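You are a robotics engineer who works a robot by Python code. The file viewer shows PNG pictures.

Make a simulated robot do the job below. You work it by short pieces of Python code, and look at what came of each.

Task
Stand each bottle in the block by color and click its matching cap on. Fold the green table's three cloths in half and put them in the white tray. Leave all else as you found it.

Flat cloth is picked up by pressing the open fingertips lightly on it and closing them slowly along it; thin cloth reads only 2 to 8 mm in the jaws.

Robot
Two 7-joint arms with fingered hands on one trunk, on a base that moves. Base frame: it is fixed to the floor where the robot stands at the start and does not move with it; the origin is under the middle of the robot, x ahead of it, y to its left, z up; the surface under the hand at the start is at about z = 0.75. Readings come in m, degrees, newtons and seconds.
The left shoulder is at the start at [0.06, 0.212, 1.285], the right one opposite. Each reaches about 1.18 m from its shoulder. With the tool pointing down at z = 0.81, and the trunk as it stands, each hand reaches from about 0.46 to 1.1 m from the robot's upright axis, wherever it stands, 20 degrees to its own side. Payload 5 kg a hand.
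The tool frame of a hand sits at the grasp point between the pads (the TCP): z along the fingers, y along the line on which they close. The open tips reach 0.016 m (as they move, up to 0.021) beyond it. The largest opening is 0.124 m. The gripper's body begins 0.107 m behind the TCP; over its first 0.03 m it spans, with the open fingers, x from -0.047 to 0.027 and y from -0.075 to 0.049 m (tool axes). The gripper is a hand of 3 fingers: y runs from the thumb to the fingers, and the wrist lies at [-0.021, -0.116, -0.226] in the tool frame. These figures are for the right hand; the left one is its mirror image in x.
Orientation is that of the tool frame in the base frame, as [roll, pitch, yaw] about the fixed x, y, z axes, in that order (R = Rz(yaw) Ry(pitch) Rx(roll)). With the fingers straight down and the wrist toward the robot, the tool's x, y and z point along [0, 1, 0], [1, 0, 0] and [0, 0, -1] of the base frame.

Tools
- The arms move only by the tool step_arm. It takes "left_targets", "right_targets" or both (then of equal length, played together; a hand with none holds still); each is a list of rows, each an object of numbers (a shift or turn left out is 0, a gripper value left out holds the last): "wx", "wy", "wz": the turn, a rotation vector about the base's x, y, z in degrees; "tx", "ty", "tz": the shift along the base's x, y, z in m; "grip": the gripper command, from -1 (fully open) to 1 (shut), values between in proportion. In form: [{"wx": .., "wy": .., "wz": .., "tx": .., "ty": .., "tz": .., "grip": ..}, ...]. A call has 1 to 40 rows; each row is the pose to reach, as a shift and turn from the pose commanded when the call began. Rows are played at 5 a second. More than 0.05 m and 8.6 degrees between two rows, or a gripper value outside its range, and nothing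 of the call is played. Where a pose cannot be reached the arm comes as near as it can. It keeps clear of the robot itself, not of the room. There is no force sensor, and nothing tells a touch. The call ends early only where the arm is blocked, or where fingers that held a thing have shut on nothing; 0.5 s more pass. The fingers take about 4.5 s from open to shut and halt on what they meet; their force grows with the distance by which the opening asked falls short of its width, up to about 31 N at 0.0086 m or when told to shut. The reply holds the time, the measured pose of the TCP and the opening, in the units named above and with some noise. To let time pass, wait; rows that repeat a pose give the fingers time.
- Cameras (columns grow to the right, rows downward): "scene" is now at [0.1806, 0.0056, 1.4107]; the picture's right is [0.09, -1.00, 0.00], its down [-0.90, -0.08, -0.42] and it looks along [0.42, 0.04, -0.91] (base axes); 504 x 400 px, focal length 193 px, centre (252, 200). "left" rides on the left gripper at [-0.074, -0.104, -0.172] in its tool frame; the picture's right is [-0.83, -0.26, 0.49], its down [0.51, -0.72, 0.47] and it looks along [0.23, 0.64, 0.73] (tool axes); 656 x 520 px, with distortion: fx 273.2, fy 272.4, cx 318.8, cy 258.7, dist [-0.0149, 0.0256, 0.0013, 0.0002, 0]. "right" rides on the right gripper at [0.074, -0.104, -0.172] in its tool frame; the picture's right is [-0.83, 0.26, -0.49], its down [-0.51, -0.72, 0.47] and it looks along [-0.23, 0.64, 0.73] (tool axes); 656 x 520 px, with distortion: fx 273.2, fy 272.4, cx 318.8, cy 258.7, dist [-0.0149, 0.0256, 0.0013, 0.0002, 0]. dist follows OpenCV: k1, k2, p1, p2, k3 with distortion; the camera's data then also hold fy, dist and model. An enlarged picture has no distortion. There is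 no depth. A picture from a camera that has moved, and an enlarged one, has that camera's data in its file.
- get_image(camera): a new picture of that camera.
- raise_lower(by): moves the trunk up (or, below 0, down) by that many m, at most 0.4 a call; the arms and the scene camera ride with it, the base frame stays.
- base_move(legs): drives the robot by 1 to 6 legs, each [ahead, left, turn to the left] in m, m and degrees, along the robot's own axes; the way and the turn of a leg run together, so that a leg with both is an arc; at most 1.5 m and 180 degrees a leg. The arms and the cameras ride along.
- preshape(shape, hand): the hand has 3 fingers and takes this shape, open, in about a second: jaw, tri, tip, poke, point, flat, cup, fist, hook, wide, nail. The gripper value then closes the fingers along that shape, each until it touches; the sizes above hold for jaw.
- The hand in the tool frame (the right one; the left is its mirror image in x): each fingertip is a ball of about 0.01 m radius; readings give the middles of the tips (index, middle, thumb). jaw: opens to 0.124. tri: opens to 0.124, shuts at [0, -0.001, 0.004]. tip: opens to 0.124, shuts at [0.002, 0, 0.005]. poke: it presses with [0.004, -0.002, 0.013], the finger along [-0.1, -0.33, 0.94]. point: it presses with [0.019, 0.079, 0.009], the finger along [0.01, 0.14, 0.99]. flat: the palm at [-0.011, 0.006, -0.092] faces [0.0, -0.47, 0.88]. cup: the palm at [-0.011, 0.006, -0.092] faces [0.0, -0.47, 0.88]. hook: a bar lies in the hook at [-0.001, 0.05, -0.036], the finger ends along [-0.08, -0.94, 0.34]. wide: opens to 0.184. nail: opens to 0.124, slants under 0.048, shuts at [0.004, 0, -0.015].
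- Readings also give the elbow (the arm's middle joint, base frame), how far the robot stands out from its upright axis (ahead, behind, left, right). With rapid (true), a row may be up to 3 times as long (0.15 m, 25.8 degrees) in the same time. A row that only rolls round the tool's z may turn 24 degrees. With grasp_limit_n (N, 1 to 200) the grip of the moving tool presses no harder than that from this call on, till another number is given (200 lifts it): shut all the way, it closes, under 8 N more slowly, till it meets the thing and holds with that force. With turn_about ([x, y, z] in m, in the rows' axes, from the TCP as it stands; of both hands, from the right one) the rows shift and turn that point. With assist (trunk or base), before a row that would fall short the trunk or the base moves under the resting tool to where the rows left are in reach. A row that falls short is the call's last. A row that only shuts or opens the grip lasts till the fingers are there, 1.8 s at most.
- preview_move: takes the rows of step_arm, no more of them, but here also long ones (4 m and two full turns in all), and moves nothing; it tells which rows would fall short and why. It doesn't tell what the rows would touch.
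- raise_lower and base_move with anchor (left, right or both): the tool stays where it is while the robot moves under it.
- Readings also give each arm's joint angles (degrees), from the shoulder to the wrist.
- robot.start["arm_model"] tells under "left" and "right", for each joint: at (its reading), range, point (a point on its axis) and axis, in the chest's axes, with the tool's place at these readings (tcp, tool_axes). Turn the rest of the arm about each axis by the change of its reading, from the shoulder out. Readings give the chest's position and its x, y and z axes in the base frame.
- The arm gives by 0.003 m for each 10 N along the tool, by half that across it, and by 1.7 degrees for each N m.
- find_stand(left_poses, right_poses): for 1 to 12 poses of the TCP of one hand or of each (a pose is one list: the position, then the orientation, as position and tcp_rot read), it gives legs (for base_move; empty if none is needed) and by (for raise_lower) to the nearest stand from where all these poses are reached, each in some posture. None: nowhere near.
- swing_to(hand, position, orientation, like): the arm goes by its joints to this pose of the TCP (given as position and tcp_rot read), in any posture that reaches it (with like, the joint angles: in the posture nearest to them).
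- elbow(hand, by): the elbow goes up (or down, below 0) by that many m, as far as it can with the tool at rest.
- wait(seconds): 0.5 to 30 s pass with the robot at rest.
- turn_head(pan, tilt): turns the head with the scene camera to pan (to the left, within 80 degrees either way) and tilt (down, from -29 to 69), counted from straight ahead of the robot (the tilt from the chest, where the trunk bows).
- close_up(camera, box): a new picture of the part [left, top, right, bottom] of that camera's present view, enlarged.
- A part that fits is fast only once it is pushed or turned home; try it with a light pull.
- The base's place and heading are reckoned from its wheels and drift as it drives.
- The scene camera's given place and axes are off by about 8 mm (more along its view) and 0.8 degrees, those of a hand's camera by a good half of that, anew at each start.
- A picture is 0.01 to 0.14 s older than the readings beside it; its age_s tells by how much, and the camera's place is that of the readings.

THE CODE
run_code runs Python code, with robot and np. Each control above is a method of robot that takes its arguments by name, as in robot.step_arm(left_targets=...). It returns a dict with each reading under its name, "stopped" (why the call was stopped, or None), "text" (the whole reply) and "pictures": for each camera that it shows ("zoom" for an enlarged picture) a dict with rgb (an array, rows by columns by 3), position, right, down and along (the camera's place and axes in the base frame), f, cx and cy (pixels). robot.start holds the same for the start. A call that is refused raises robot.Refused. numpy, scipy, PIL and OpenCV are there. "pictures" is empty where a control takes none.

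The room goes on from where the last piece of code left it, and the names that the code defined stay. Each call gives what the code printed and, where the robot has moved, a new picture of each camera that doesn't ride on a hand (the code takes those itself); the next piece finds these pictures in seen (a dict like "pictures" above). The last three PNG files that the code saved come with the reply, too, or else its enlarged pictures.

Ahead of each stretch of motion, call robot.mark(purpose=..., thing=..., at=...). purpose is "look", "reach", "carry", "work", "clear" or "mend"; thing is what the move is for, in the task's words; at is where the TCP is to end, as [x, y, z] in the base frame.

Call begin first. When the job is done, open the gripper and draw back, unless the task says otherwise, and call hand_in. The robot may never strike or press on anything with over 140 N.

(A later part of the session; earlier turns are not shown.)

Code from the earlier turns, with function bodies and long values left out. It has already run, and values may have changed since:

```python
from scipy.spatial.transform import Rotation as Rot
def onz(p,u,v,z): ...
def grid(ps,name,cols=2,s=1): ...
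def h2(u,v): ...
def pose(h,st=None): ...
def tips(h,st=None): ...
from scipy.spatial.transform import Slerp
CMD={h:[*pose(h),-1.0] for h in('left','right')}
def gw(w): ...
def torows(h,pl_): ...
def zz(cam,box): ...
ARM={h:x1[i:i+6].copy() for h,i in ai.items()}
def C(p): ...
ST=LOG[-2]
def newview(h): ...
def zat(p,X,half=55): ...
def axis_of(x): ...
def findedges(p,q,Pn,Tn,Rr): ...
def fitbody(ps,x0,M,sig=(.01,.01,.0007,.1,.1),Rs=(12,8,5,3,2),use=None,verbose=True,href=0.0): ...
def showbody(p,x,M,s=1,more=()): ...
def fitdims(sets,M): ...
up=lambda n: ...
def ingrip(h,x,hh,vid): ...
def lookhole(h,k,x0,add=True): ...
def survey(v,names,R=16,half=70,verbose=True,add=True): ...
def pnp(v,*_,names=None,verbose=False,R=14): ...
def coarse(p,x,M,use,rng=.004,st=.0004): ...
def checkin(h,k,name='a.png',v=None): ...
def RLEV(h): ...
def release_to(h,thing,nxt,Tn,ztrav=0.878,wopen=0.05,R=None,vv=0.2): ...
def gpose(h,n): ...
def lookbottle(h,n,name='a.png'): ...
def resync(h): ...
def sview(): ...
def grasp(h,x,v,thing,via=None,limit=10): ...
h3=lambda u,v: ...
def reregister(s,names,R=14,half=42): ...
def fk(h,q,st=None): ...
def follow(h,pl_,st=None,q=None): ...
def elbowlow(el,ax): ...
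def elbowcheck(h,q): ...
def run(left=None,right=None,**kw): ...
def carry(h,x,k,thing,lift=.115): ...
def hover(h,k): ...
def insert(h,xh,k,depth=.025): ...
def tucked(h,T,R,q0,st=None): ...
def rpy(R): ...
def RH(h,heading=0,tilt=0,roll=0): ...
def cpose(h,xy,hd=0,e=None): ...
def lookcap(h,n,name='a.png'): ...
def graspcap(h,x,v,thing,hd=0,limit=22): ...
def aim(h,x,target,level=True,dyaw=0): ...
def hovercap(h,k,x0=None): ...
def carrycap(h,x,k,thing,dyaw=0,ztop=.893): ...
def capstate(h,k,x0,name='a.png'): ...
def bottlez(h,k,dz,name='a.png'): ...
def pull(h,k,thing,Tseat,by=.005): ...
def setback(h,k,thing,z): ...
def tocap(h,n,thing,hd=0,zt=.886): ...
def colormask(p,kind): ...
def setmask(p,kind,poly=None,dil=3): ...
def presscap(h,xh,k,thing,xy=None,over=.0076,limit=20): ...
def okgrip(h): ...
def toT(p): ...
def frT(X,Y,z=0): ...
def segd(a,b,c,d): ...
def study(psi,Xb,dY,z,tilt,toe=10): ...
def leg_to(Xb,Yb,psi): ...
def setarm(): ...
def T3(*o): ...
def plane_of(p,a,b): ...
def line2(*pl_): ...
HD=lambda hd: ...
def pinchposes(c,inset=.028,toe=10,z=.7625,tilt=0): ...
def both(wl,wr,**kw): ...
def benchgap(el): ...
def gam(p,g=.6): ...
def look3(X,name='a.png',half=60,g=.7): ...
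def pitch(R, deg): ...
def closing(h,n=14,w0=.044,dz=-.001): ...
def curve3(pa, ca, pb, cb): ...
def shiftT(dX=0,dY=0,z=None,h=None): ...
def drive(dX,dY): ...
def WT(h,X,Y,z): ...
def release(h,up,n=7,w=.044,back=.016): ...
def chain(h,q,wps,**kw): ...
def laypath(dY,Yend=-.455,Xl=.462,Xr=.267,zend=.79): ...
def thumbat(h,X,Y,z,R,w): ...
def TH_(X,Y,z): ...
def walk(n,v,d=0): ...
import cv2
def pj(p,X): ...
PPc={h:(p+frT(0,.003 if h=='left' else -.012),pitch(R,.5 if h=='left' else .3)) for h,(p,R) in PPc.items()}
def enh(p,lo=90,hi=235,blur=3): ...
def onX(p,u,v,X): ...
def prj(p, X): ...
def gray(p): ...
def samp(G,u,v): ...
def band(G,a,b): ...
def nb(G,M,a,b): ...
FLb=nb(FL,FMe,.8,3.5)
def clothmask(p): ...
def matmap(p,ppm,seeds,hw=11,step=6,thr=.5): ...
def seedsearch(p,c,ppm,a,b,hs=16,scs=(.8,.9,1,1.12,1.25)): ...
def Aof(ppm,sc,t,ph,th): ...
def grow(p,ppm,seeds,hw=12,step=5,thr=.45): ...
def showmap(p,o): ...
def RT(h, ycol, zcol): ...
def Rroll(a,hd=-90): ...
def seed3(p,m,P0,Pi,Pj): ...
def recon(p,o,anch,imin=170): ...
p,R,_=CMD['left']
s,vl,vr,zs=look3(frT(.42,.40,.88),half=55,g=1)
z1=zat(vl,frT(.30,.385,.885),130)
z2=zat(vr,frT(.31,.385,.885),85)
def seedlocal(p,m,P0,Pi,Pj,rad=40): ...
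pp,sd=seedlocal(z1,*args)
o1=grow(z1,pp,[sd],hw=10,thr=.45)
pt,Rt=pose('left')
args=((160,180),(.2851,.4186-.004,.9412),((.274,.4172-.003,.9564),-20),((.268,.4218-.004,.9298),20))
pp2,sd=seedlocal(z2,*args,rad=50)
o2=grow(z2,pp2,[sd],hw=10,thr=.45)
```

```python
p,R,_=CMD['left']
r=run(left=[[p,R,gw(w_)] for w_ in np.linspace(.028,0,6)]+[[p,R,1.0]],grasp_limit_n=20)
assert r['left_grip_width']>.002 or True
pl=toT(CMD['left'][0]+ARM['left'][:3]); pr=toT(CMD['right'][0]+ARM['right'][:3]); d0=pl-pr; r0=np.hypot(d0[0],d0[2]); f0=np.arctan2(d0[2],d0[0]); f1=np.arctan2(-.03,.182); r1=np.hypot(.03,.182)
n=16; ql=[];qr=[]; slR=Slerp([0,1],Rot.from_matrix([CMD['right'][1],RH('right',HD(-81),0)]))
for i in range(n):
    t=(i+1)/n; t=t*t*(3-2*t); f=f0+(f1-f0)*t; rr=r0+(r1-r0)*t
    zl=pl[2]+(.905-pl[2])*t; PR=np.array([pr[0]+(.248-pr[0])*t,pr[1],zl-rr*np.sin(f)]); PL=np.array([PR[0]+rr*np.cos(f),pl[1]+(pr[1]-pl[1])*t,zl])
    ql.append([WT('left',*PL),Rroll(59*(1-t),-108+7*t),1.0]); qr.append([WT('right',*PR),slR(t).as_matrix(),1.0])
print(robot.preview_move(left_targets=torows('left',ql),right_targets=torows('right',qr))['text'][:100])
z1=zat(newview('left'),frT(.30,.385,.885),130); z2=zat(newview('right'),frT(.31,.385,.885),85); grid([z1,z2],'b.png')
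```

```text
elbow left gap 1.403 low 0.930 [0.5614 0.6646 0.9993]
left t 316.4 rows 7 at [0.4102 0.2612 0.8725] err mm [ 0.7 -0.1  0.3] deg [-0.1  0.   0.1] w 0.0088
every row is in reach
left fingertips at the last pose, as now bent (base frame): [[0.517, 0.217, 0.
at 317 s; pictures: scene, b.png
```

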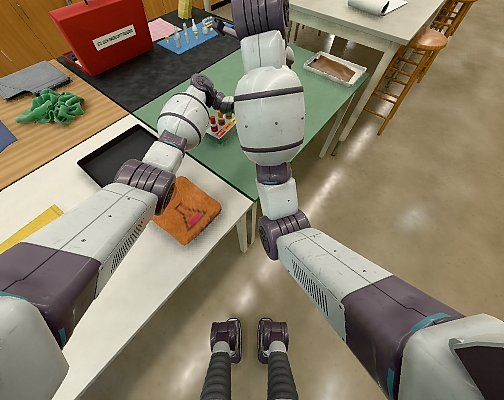

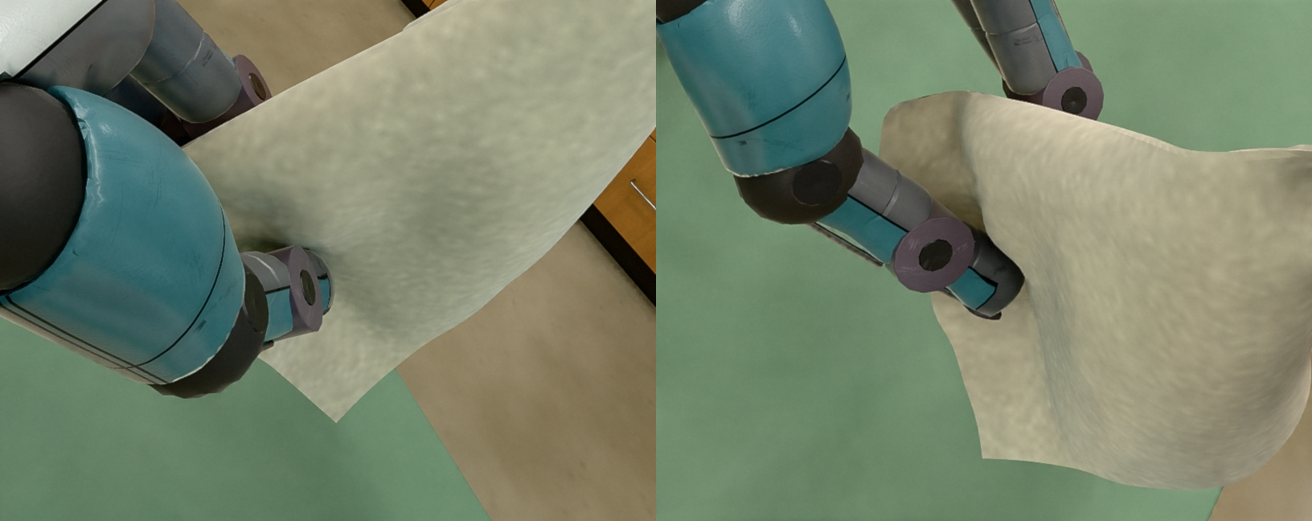

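```python
robot.mark(purpose='mend',thing='cream cloth: bring the fold level',at=[float(a) for a in ql[-1][0]])
r=run(left=ql,right=qr)
s,vl,vr,zs=look3(frT(.35,.39,.86),half=58,g=1)
```

```text
elbow left gap 1.404 low 0.920 [0.6583 0.7338 0.9986]
  elbow right gap 1.257 low 0.824 [0.1735 0.6833 0.8776]
left t 320.8 rows 16 at [0.5309 0.224  0.9027] err mm [ 0.1 -0.2  0.1] deg [0.1 0.3 0.2] w 0.0065
right t 320.8 rows 16 at [0.3614 0.2816 0.9366] err mm [ 0.1 -0.2 -0.6] deg [-0.2 -0.1 -0.1] w 0.0088
at 321 s; pictures: scene, a.png, b.png
```

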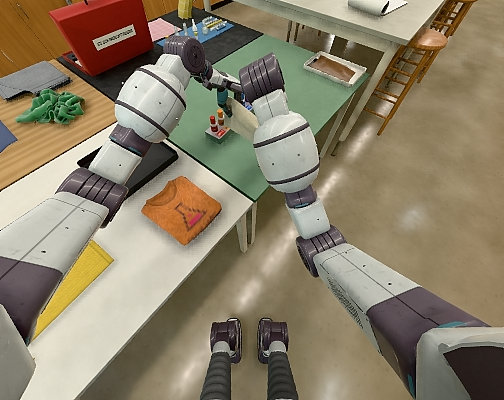

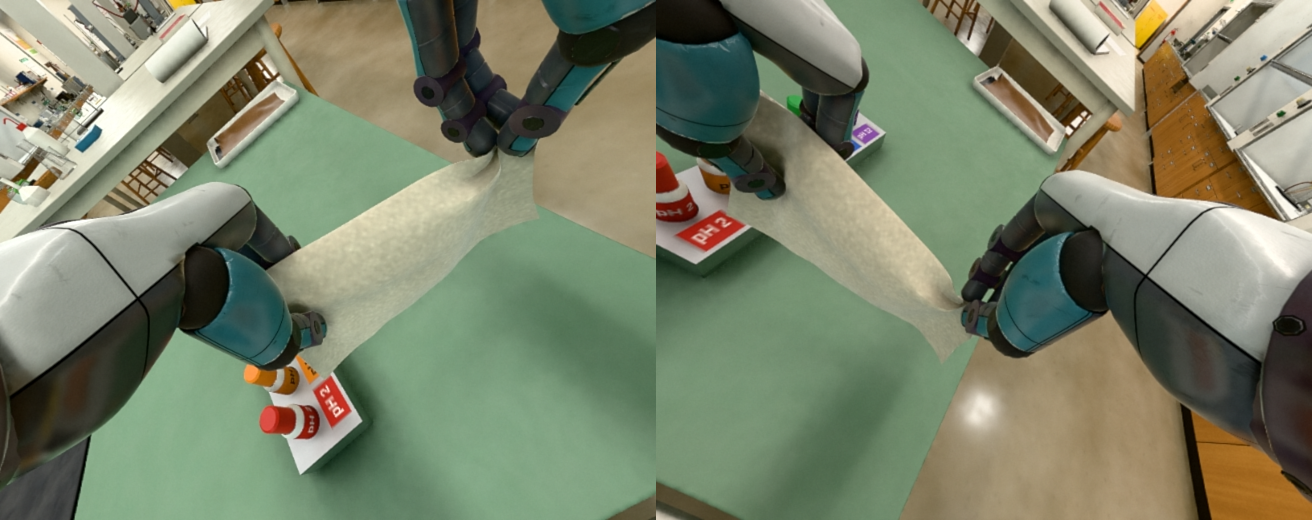

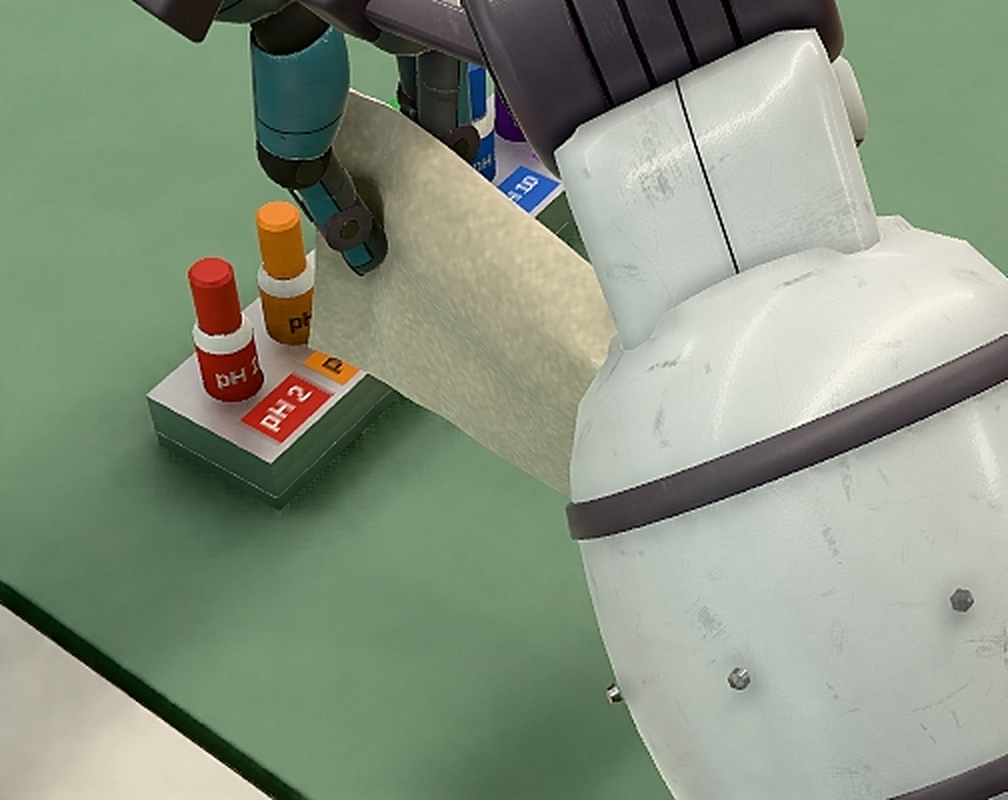

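```python
print('far top',T3((vl,326,378),(vr,70,217),(zs,*h2(308,346))))
print('near top',T3((vl,540,219),(vr,285,363)))
print('crest far',T3((vr,104,92),(zs,*h2(352,89))))
for h in PPc: print(h,[toT(t+ARM[h][:3]) for t in tips(h)],toT(ST[h+'_elbow']))
RLc,RRc=CMD['left'][1].copy(),CMD['right'][1].copy()
for dY in(.645,):
    wl=[WT('left',.452,-.275+dY,.83),WT('left',.457,-.36+dY,.82),(WT('left',.457,-.42+dY,.795),pitch(RLc,0))]
    wr=[WT('right',.27,-.275+dY,.862),WT('right',.275,-.365+dY,.852),(WT('right',.275,-.46+dY,.797),pitch(RRc,10))]
    ql,qr=both(wl,wr,v=.08)
    print(dY,len(ql),robot.preview_move(left_targets=torows('left',ql),right_targets=torows('right',qr))['text'][:60])
    for h,q in(('left',ql),('right',qr)):
        g,lo,o=elbowcheck(h,q); print(h,g,lo,toT(o[1])-[0,dY,0],o[0])
z1=zz('left',[400,100,600,280]); z2=zz('right',[190,220,370,380]); grid([z1,z2],'a.png')
```

```text
far top (array([0.4662, 0.4013, 0.8361]), array([2.2, 1. , 1.2]))
near top (array([0.2242, 0.392 , 0.818 ]), array([0.2, 0.2]))
crest far (array([0.4536, 0.369 , 0.9572]), array([1.1, 1.1]))
right [array([0.2587, 0.3753, 0.9305]), array([0.2345, 0.3713, 0.9319]), array([0.2493, 0.3929, 0.9337])] [-0.1119  0.6196  0.8829]
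left [array([0.4185, 0.3747, 0.9004]), array([0.4444, 0.3714, 0.9029]), array([0.4306, 0.391 , 0.9044])] [0.3856 0.9105 1.0009]
0.645 19 every row is in reach
left fingertips at the last pose, as n
left 1.3090977075576715 0.9141143149443792 [0.2946 0.0731 1.1065] [ 87.6327  -1.4344 -36.6848  21.3548  58.5986 -54.3113 -46.6365]
right 1.2236666222380224 0.8147911430475326 [-0.1333 -0.079   0.9035] [ 56.0971   5.8835 -20.1307  77.7099 -18.7255 -75.3171  48.8461]
at 321 s; pictures: scene, a.png
```

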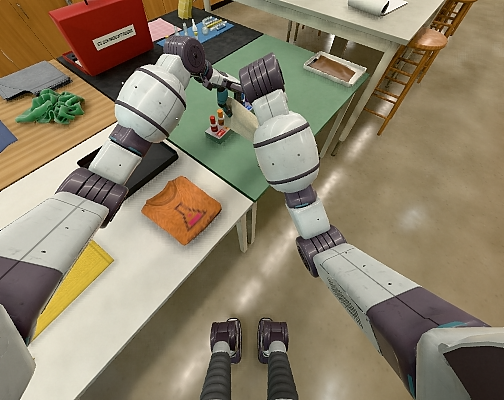

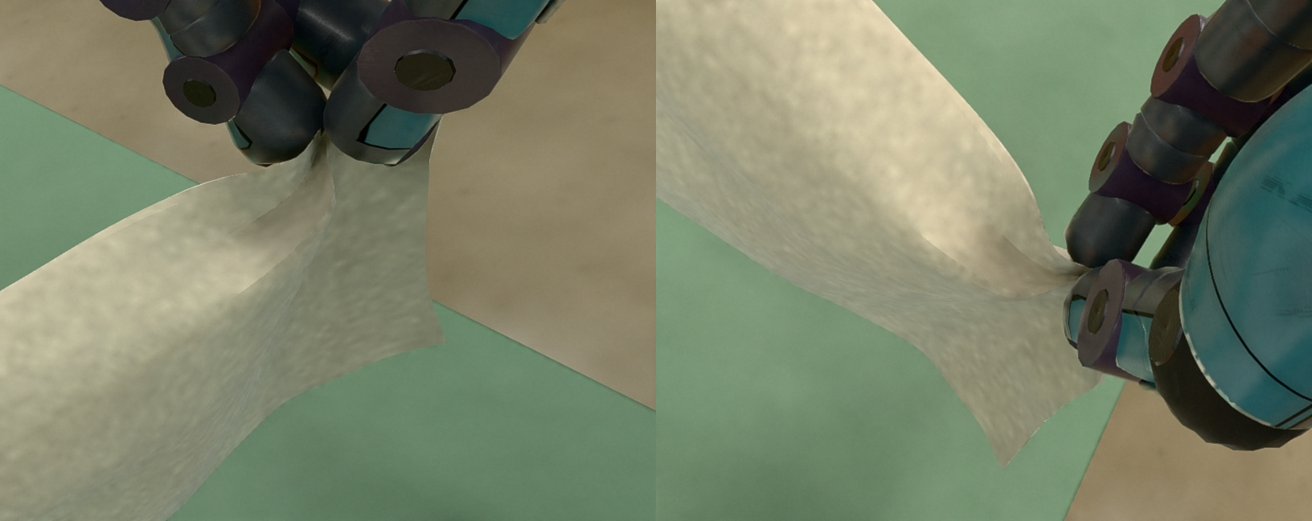

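```python
robot.mark(purpose='carry',thing='cream cloth to the white tray',at=[float(a) for a in WT('right',.275,-.46,.797)])
drive(0,-.665)
s,vl,vr,zs=look3(frT(.36,-.36,.80),half=62,g=1)
```

```text
base [-0.1619  0.3325] -50.800000000000004 None [] t 325.5 w 0.0065 0.0088
left [ 0.4286 -0.275   0.9055] [0.3865 0.2501 1.0012]
right [ 0.2466 -0.2741  0.9357] [-0.1118 -0.0375  0.8831]
at 326 s; pictures: scene, a.png, b.png
```

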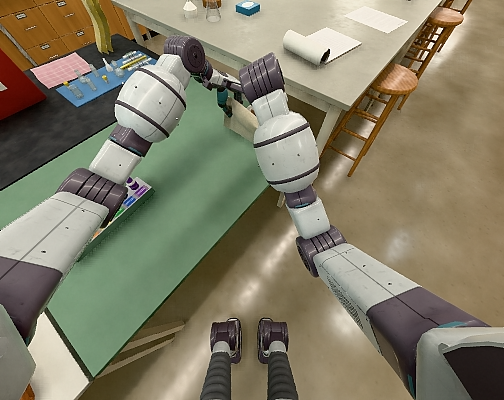

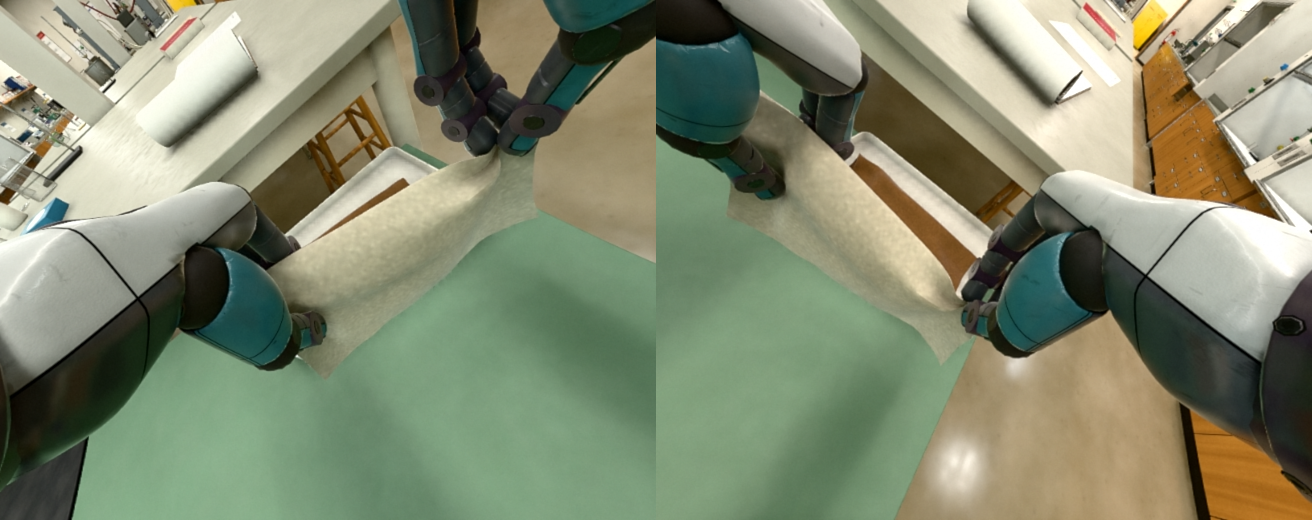

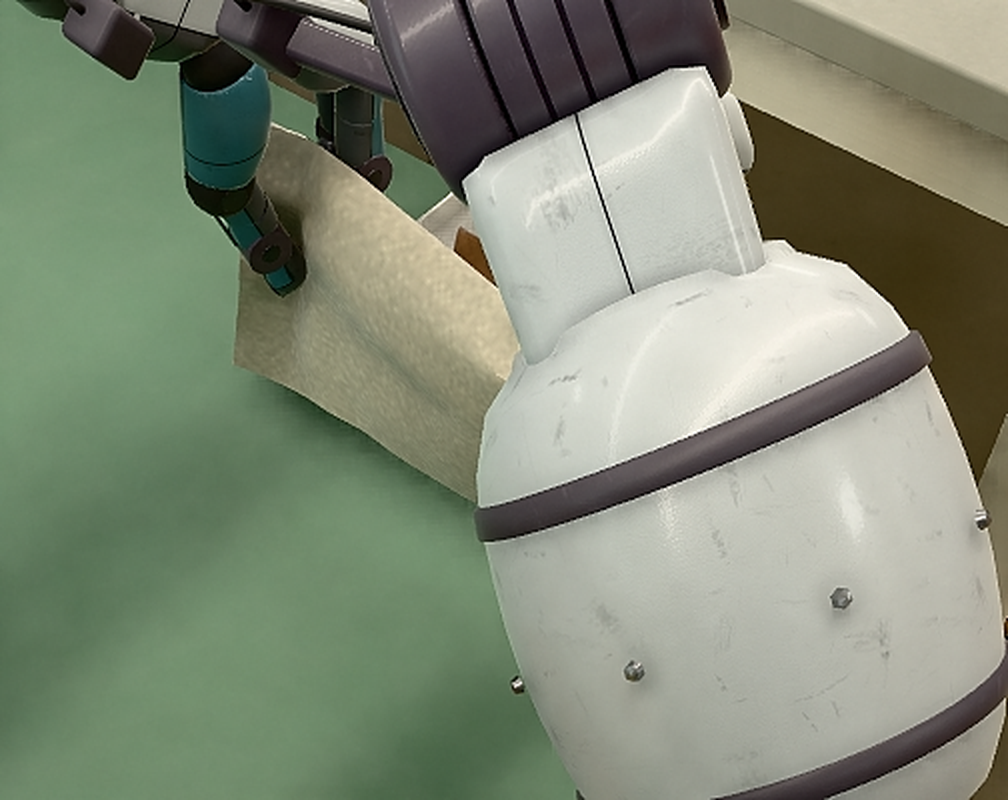

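```python
a_=toT(onz(C(vl),395,147,.776)); b_=toT(onz(C(vr),209,132,.776)); print('tray',a_,b_)
dX=((a_[0]-.2154)+(b_[0]-.5272))/2; dYt=((a_[1]+.5336)+(b_[1]+.5323))/2; print(dX,dYt)
RLc,RRc=CMD['left'][1].copy(),CMD['right'][1].copy()
wl=[WT('left',.448+dX,-.277+dYt,.832),WT('left',.456+dX,-.31+dYt,.822),WT('left',.456+dX,-.358+dYt,.821)]
wr=[WT('right',.267+dX,-.277+dYt,.870),WT('right',.275+dX,-.315+dYt,.860),(WT('right',.275+dX,-.372+dYt,.855),pitch(RRc,2))]
ql,qr=both(wl,wr,v=.08,rnd=.02)
robot.mark(purpose='carry',thing='cream cloth into the white tray',at=[float(a) for a in WT('right',.275,-.46,.797)])
r=run(left=ql,right=qr)
s,vl,vr,zs=look3(frT(.36,-.38,.79),half=55,g=1)
```

```text
tray [ 0.2043 -0.528   0.776 ] [ 0.5165 -0.5315  0.776 ]
-0.01087820843757746 0.003213890904729344
  elbow left gap 0.766 low 0.904 [0.3868 0.0512 1.0147]
  elbow right gap 0.595 low 0.809 [-0.1401 -0.0146  0.8876]
left t 328.8 rows 12 at [ 0.3024 -0.4802  0.818 ] err mm [-0.6 -0.4 -0.6] deg [ 0.2 -0.1 -0.1] w 0.0065
right t 328.8 rows 12 at [ 0.1291 -0.4366  0.8567] err mm [-0.8 -0.8 -0.5] deg [ 0.1  0.1 -0.1] w 0.0088
at 329 s; pictures: scene, a.png, b.png
```

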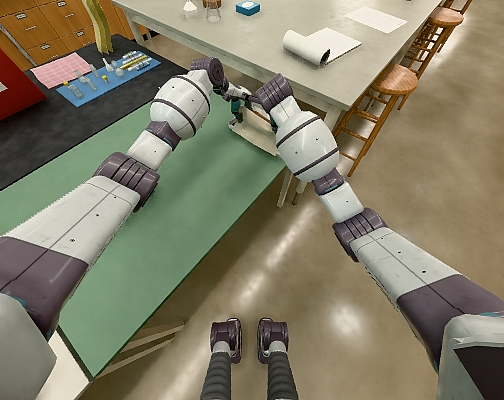

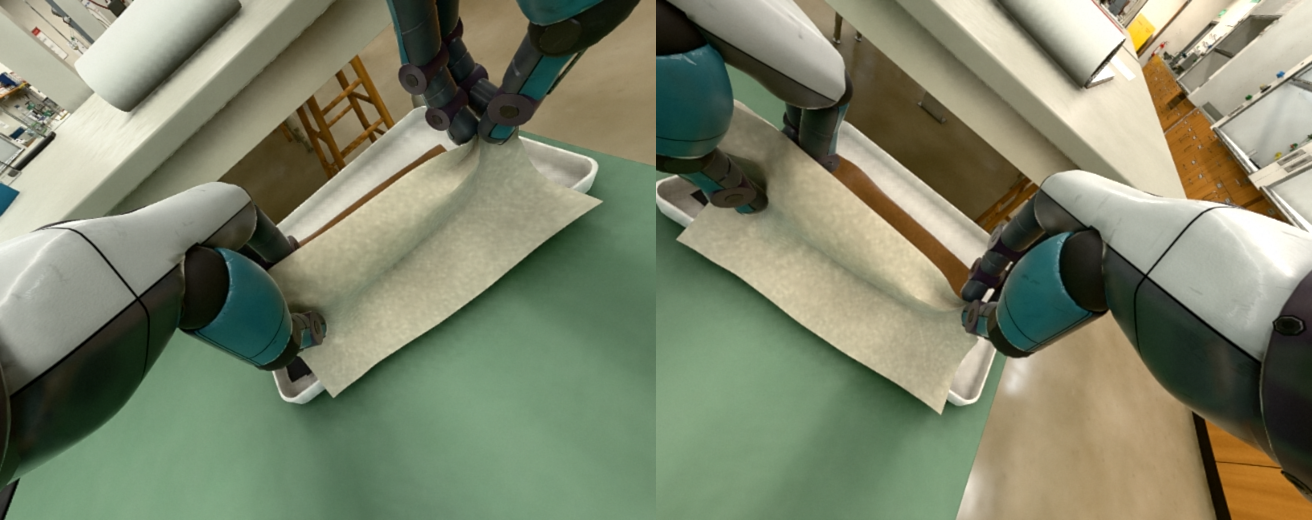

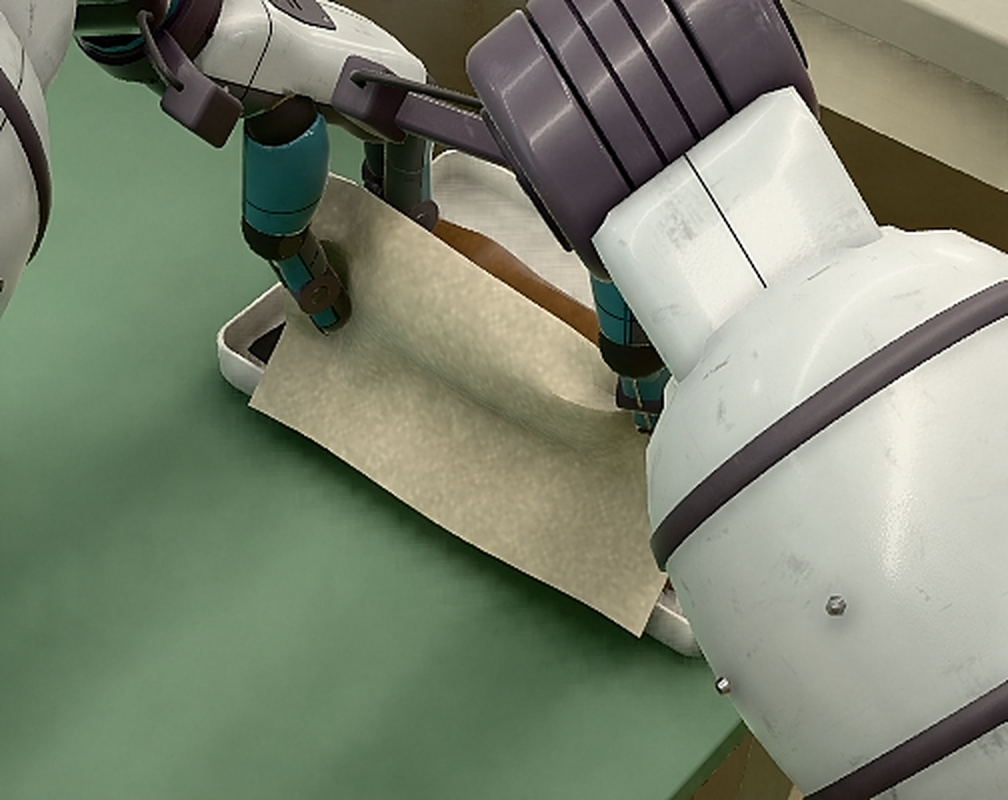

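```python
print('far top',T3((vl,333,398),(vr,20,239),(zs,*h2(248,405))))
print('near top',T3((vl,603,201),(vr,285,414),(zs,*h2(640,638))))
z1=zz('left',[260,320,370,420]); z2=zz('right',[255,320,365,425]); z3=zz('left',[490,110,620,225]); z4=zz('right',[0,160,110,260]); grid([z1,z2,z3,z4],'a.png')
z5=zat(s,frT(.245,-.34,.78),14); z6=zat(s,frT(.48,-.34,.78),14); grid([z5,z6],'b.png')
```

```text
far top (array([ 0.4795, -0.3197,  0.7612]), array([1.1, 1.1, 0.6]))
near top (array([ 0.2273, -0.3162,  0.7681]), array([0.7, 0.3, 0.4]))
at 329 s; pictures: a.png, b.png
```

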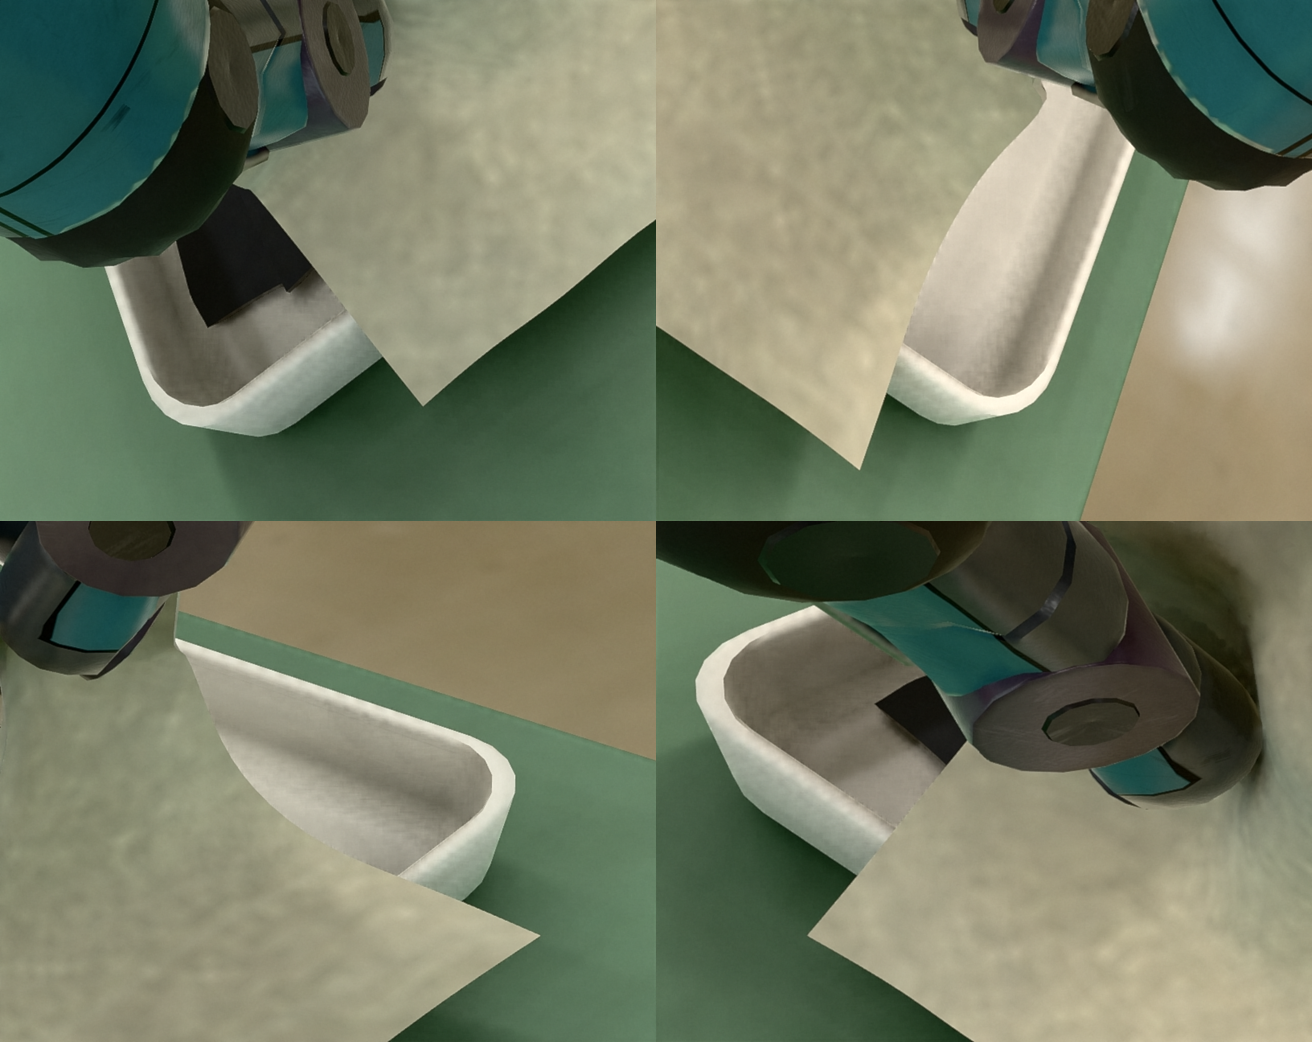

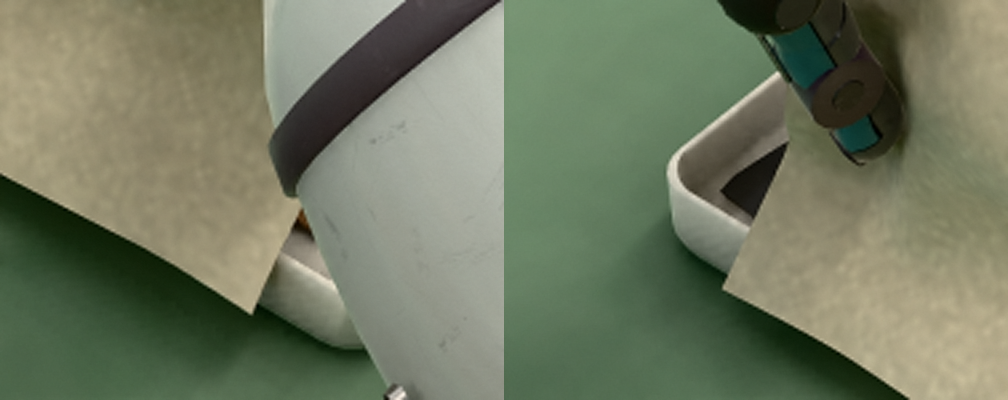

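```python
wl=[WT('left',.447,-.385,.805),WT('left',.449,-.403,.795),(WT('left',.450,-.416,.789),pitch(RLc,0))]
wr=[(WT('right',.267,-.412,.830),pitch(RRc,5)),(WT('right',.271,-.441,.811),pitch(RRc,8)),(WT('right',.273,-.458,.800),pitch(RRc,10))]
ql,qr=both(wl,wr,v=.05)
print([round(float(np.linalg.norm(a[0]+ARM['left'][:3]-b[0]-ARM['right'][:3])),4) for a,b in zip(ql,qr)])
robot.mark(purpose='carry',thing='cream cloth into the white tray',at=[float(a) for a in qr[-1][0]])
r=run(left=ql,right=qr)
s,vl,vr,zs=look3(frT(.36,-.43,.77),half=50,g=1)
```

```text
[0.1844, 0.1841, 0.184, 0.1838, 0.1836, 0.1833, 0.1831, 0.1828, 0.1825, 0.1823, 0.1822]
  elbow left gap 0.686 low 0.939 [ 0.3257 -0.0122  1.064 ]
  elbow right gap 0.538 low 0.844 [-0.2084 -0.0754  0.9245]
left t 331.7 rows 11 at [ 0.2872 -0.54    0.7863] err mm [-0.4 -0.7 -0.3] deg [ 0.  -0.1 -0.1] w 0.0065
right t 331.7 rows 11 at [ 0.1084 -0.5233  0.8019] err mm [-0.7 -0.3 -0.3] deg [-0.  -0.2 -0.2] w 0.0088
at 332 s; pictures: scene, a.png, b.png
```

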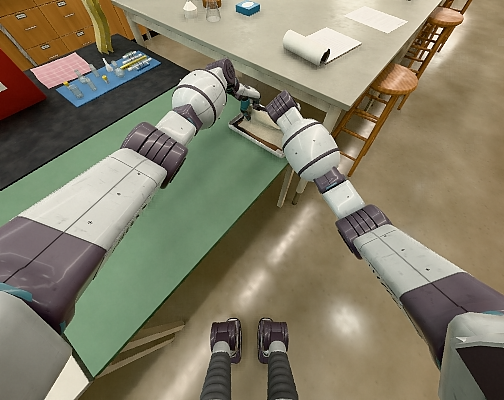

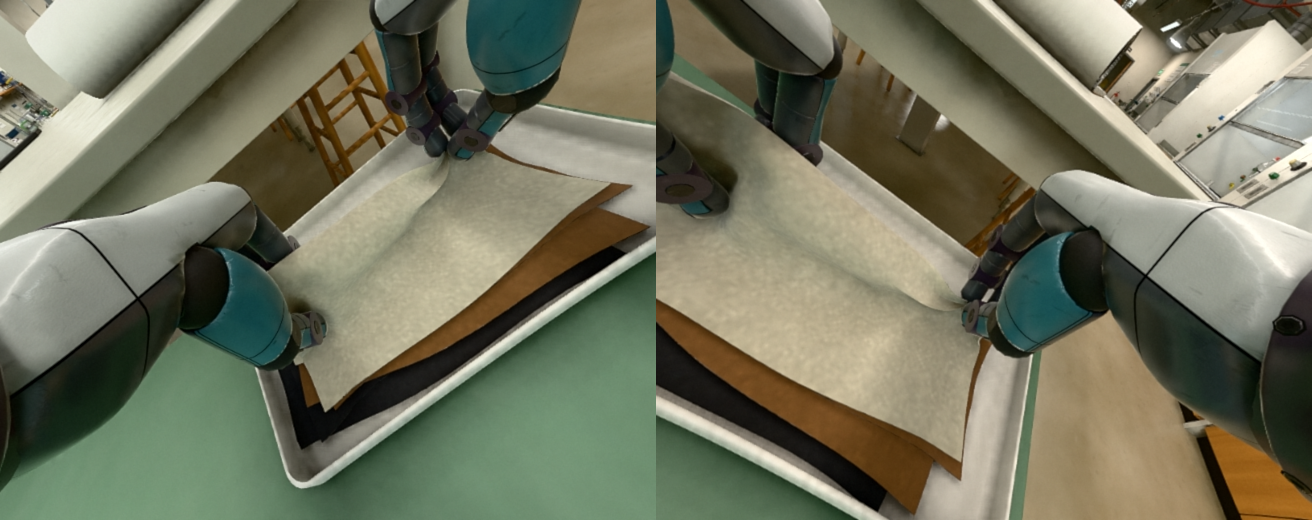

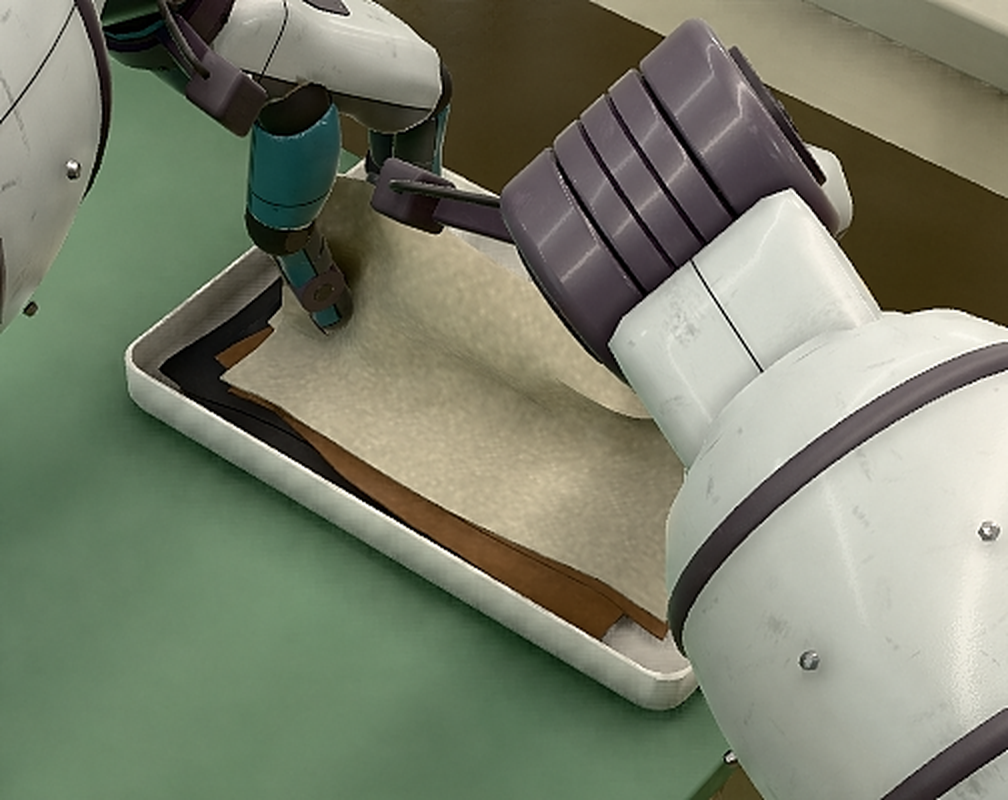

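```python
z1=zz('left',[260,320,370,430]); z2=zz('right',[235,330,375,490]); z3=zz('left',[470,120,640,240]); z4=zat(s,frT(.48,-.385,.77),14)
z4b=dict(z4); z4b['rgb']=cv2.resize(z4['rgb'],(656,520)); grid([z1,z2,z3,z4b],'a.png')
print('far top',T3((vl,326,411),(zs,*h2(219,377))))
print('near top',T3((vl,611,183),(vr,305,462)))
print('second',T3((vl,294,360),(zs,*h2(269,318))))
```

```text
far top (array([ 0.4827, -0.3669,  0.7584]), array([0.9, 0.9]))
near top (array([ 0.2304, -0.3787,  0.7536]), array([0.1, 0.1]))
second (array([ 0.4922, -0.4164,  0.7566]), array([1.8, 1.8]))
at 332 s; pictures: a.png
```

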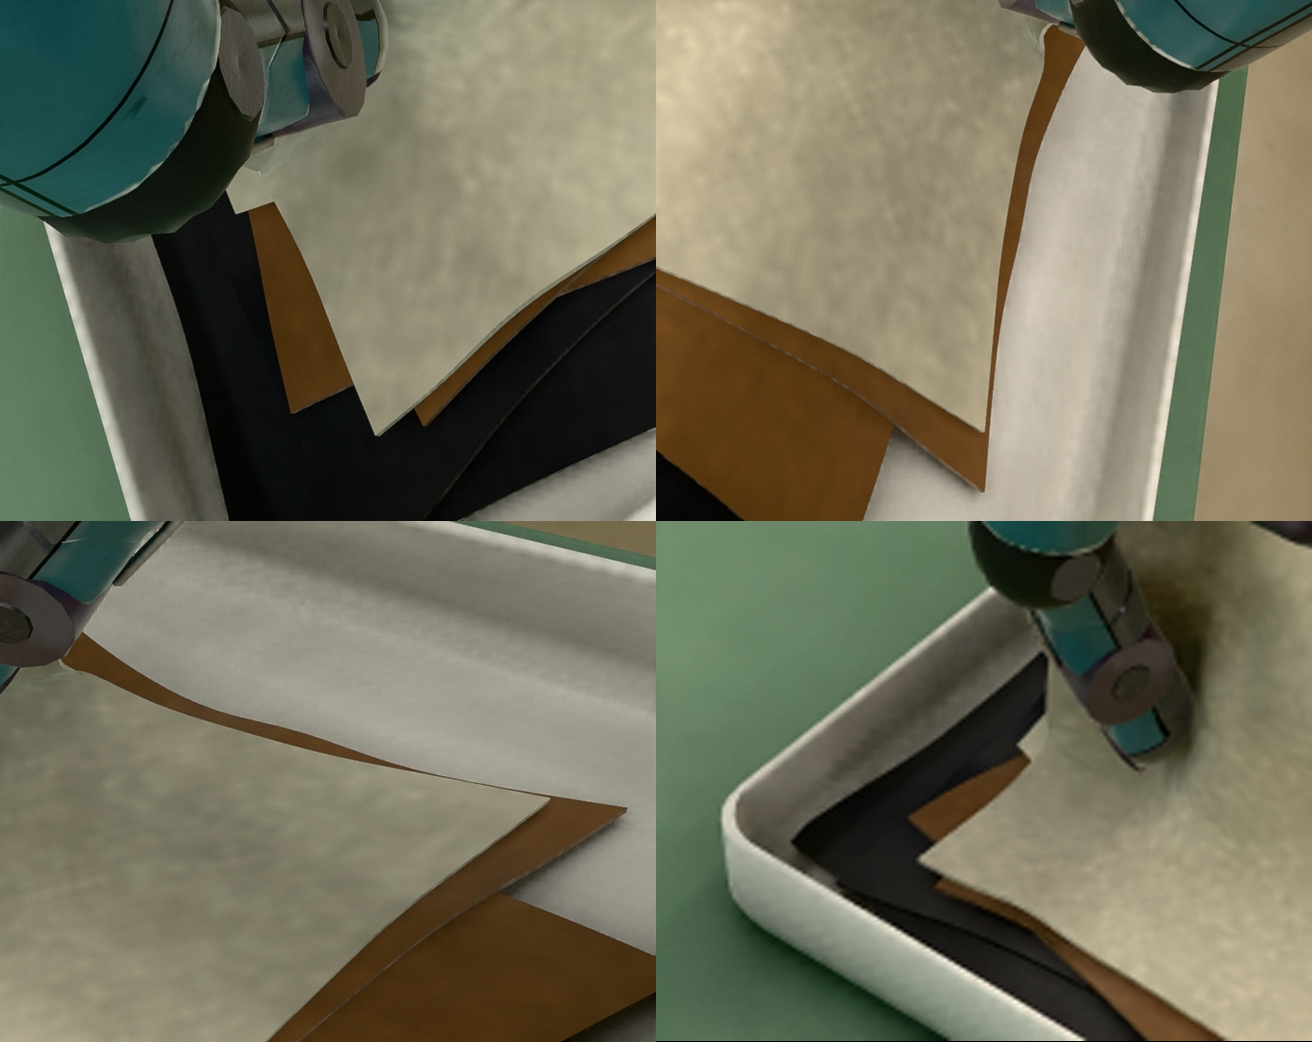

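```python
wl=[(WT('left',.451,-.443,.795),pitch(RLc,3))]
wr=[(WT('right',.273,-.476,.802),pitch(RRc,11))]
ql,qr=both(wl,wr,v=.035)
tx=robot.preview_move(left_targets=torows('left',ql),right_targets=torows('right',qr))['text']; print(tx[:200], elbowcheck('left',ql)[2][0])
assert tx.startswith('every row')
robot.mark(purpose='work',thing='cream cloth: even its edges',at=[float(a) for a in qr[-1][0]])
r=run(left=ql,right=qr)
s,vl,vr,zs=look3(frT(.36,-.43,.77),half=50,g=1)
z1=zz('left',[260,320,370,430]); z2=zz('right',[235,330,375,490]); z3=zz('left',[470,120,640,240]); z4=zat(s,frT(.48,-.40,.77),14)
z4b=dict(z4); z4b['rgb']=cv2.resize(z4['rgb'],(656,520)); grid([z1,z2,z3,z4b],'c.png')
```

```text
every row is in reach
left fingertips at the last pose, as now bent (base frame): [[0.265, -0.572, 0.788], [0.288, -0.582, 0.791], [0.282, -0.561, 0.791]]
right fingertips at the last pose, as now ben [ 85.9282  -0.791  -34.9702  23.9476  59.2949 -52.842  -47.3064]
  elbow left gap 0.656 low 0.993 [ 0.3015 -0.0352  1.0938]
  elbow right gap 0.533 low 0.850 [-0.2063 -0.0798  0.9284]
left t 333.2 rows 5 at [ 0.2789 -0.5659  0.7916] err mm [-0.8 -0.8 -1. ] deg [-0.1 -0.1 -0.1] w 0.0065
right t 333.2 rows 5 at [ 0.1025 -0.5411  0.8038] err mm [-0.7 -1.1 -0.4] deg [-0.  -0.2 -0.2] w 0.0088
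at 334 s; pictures: scene, a.png, b.png, c.png
```

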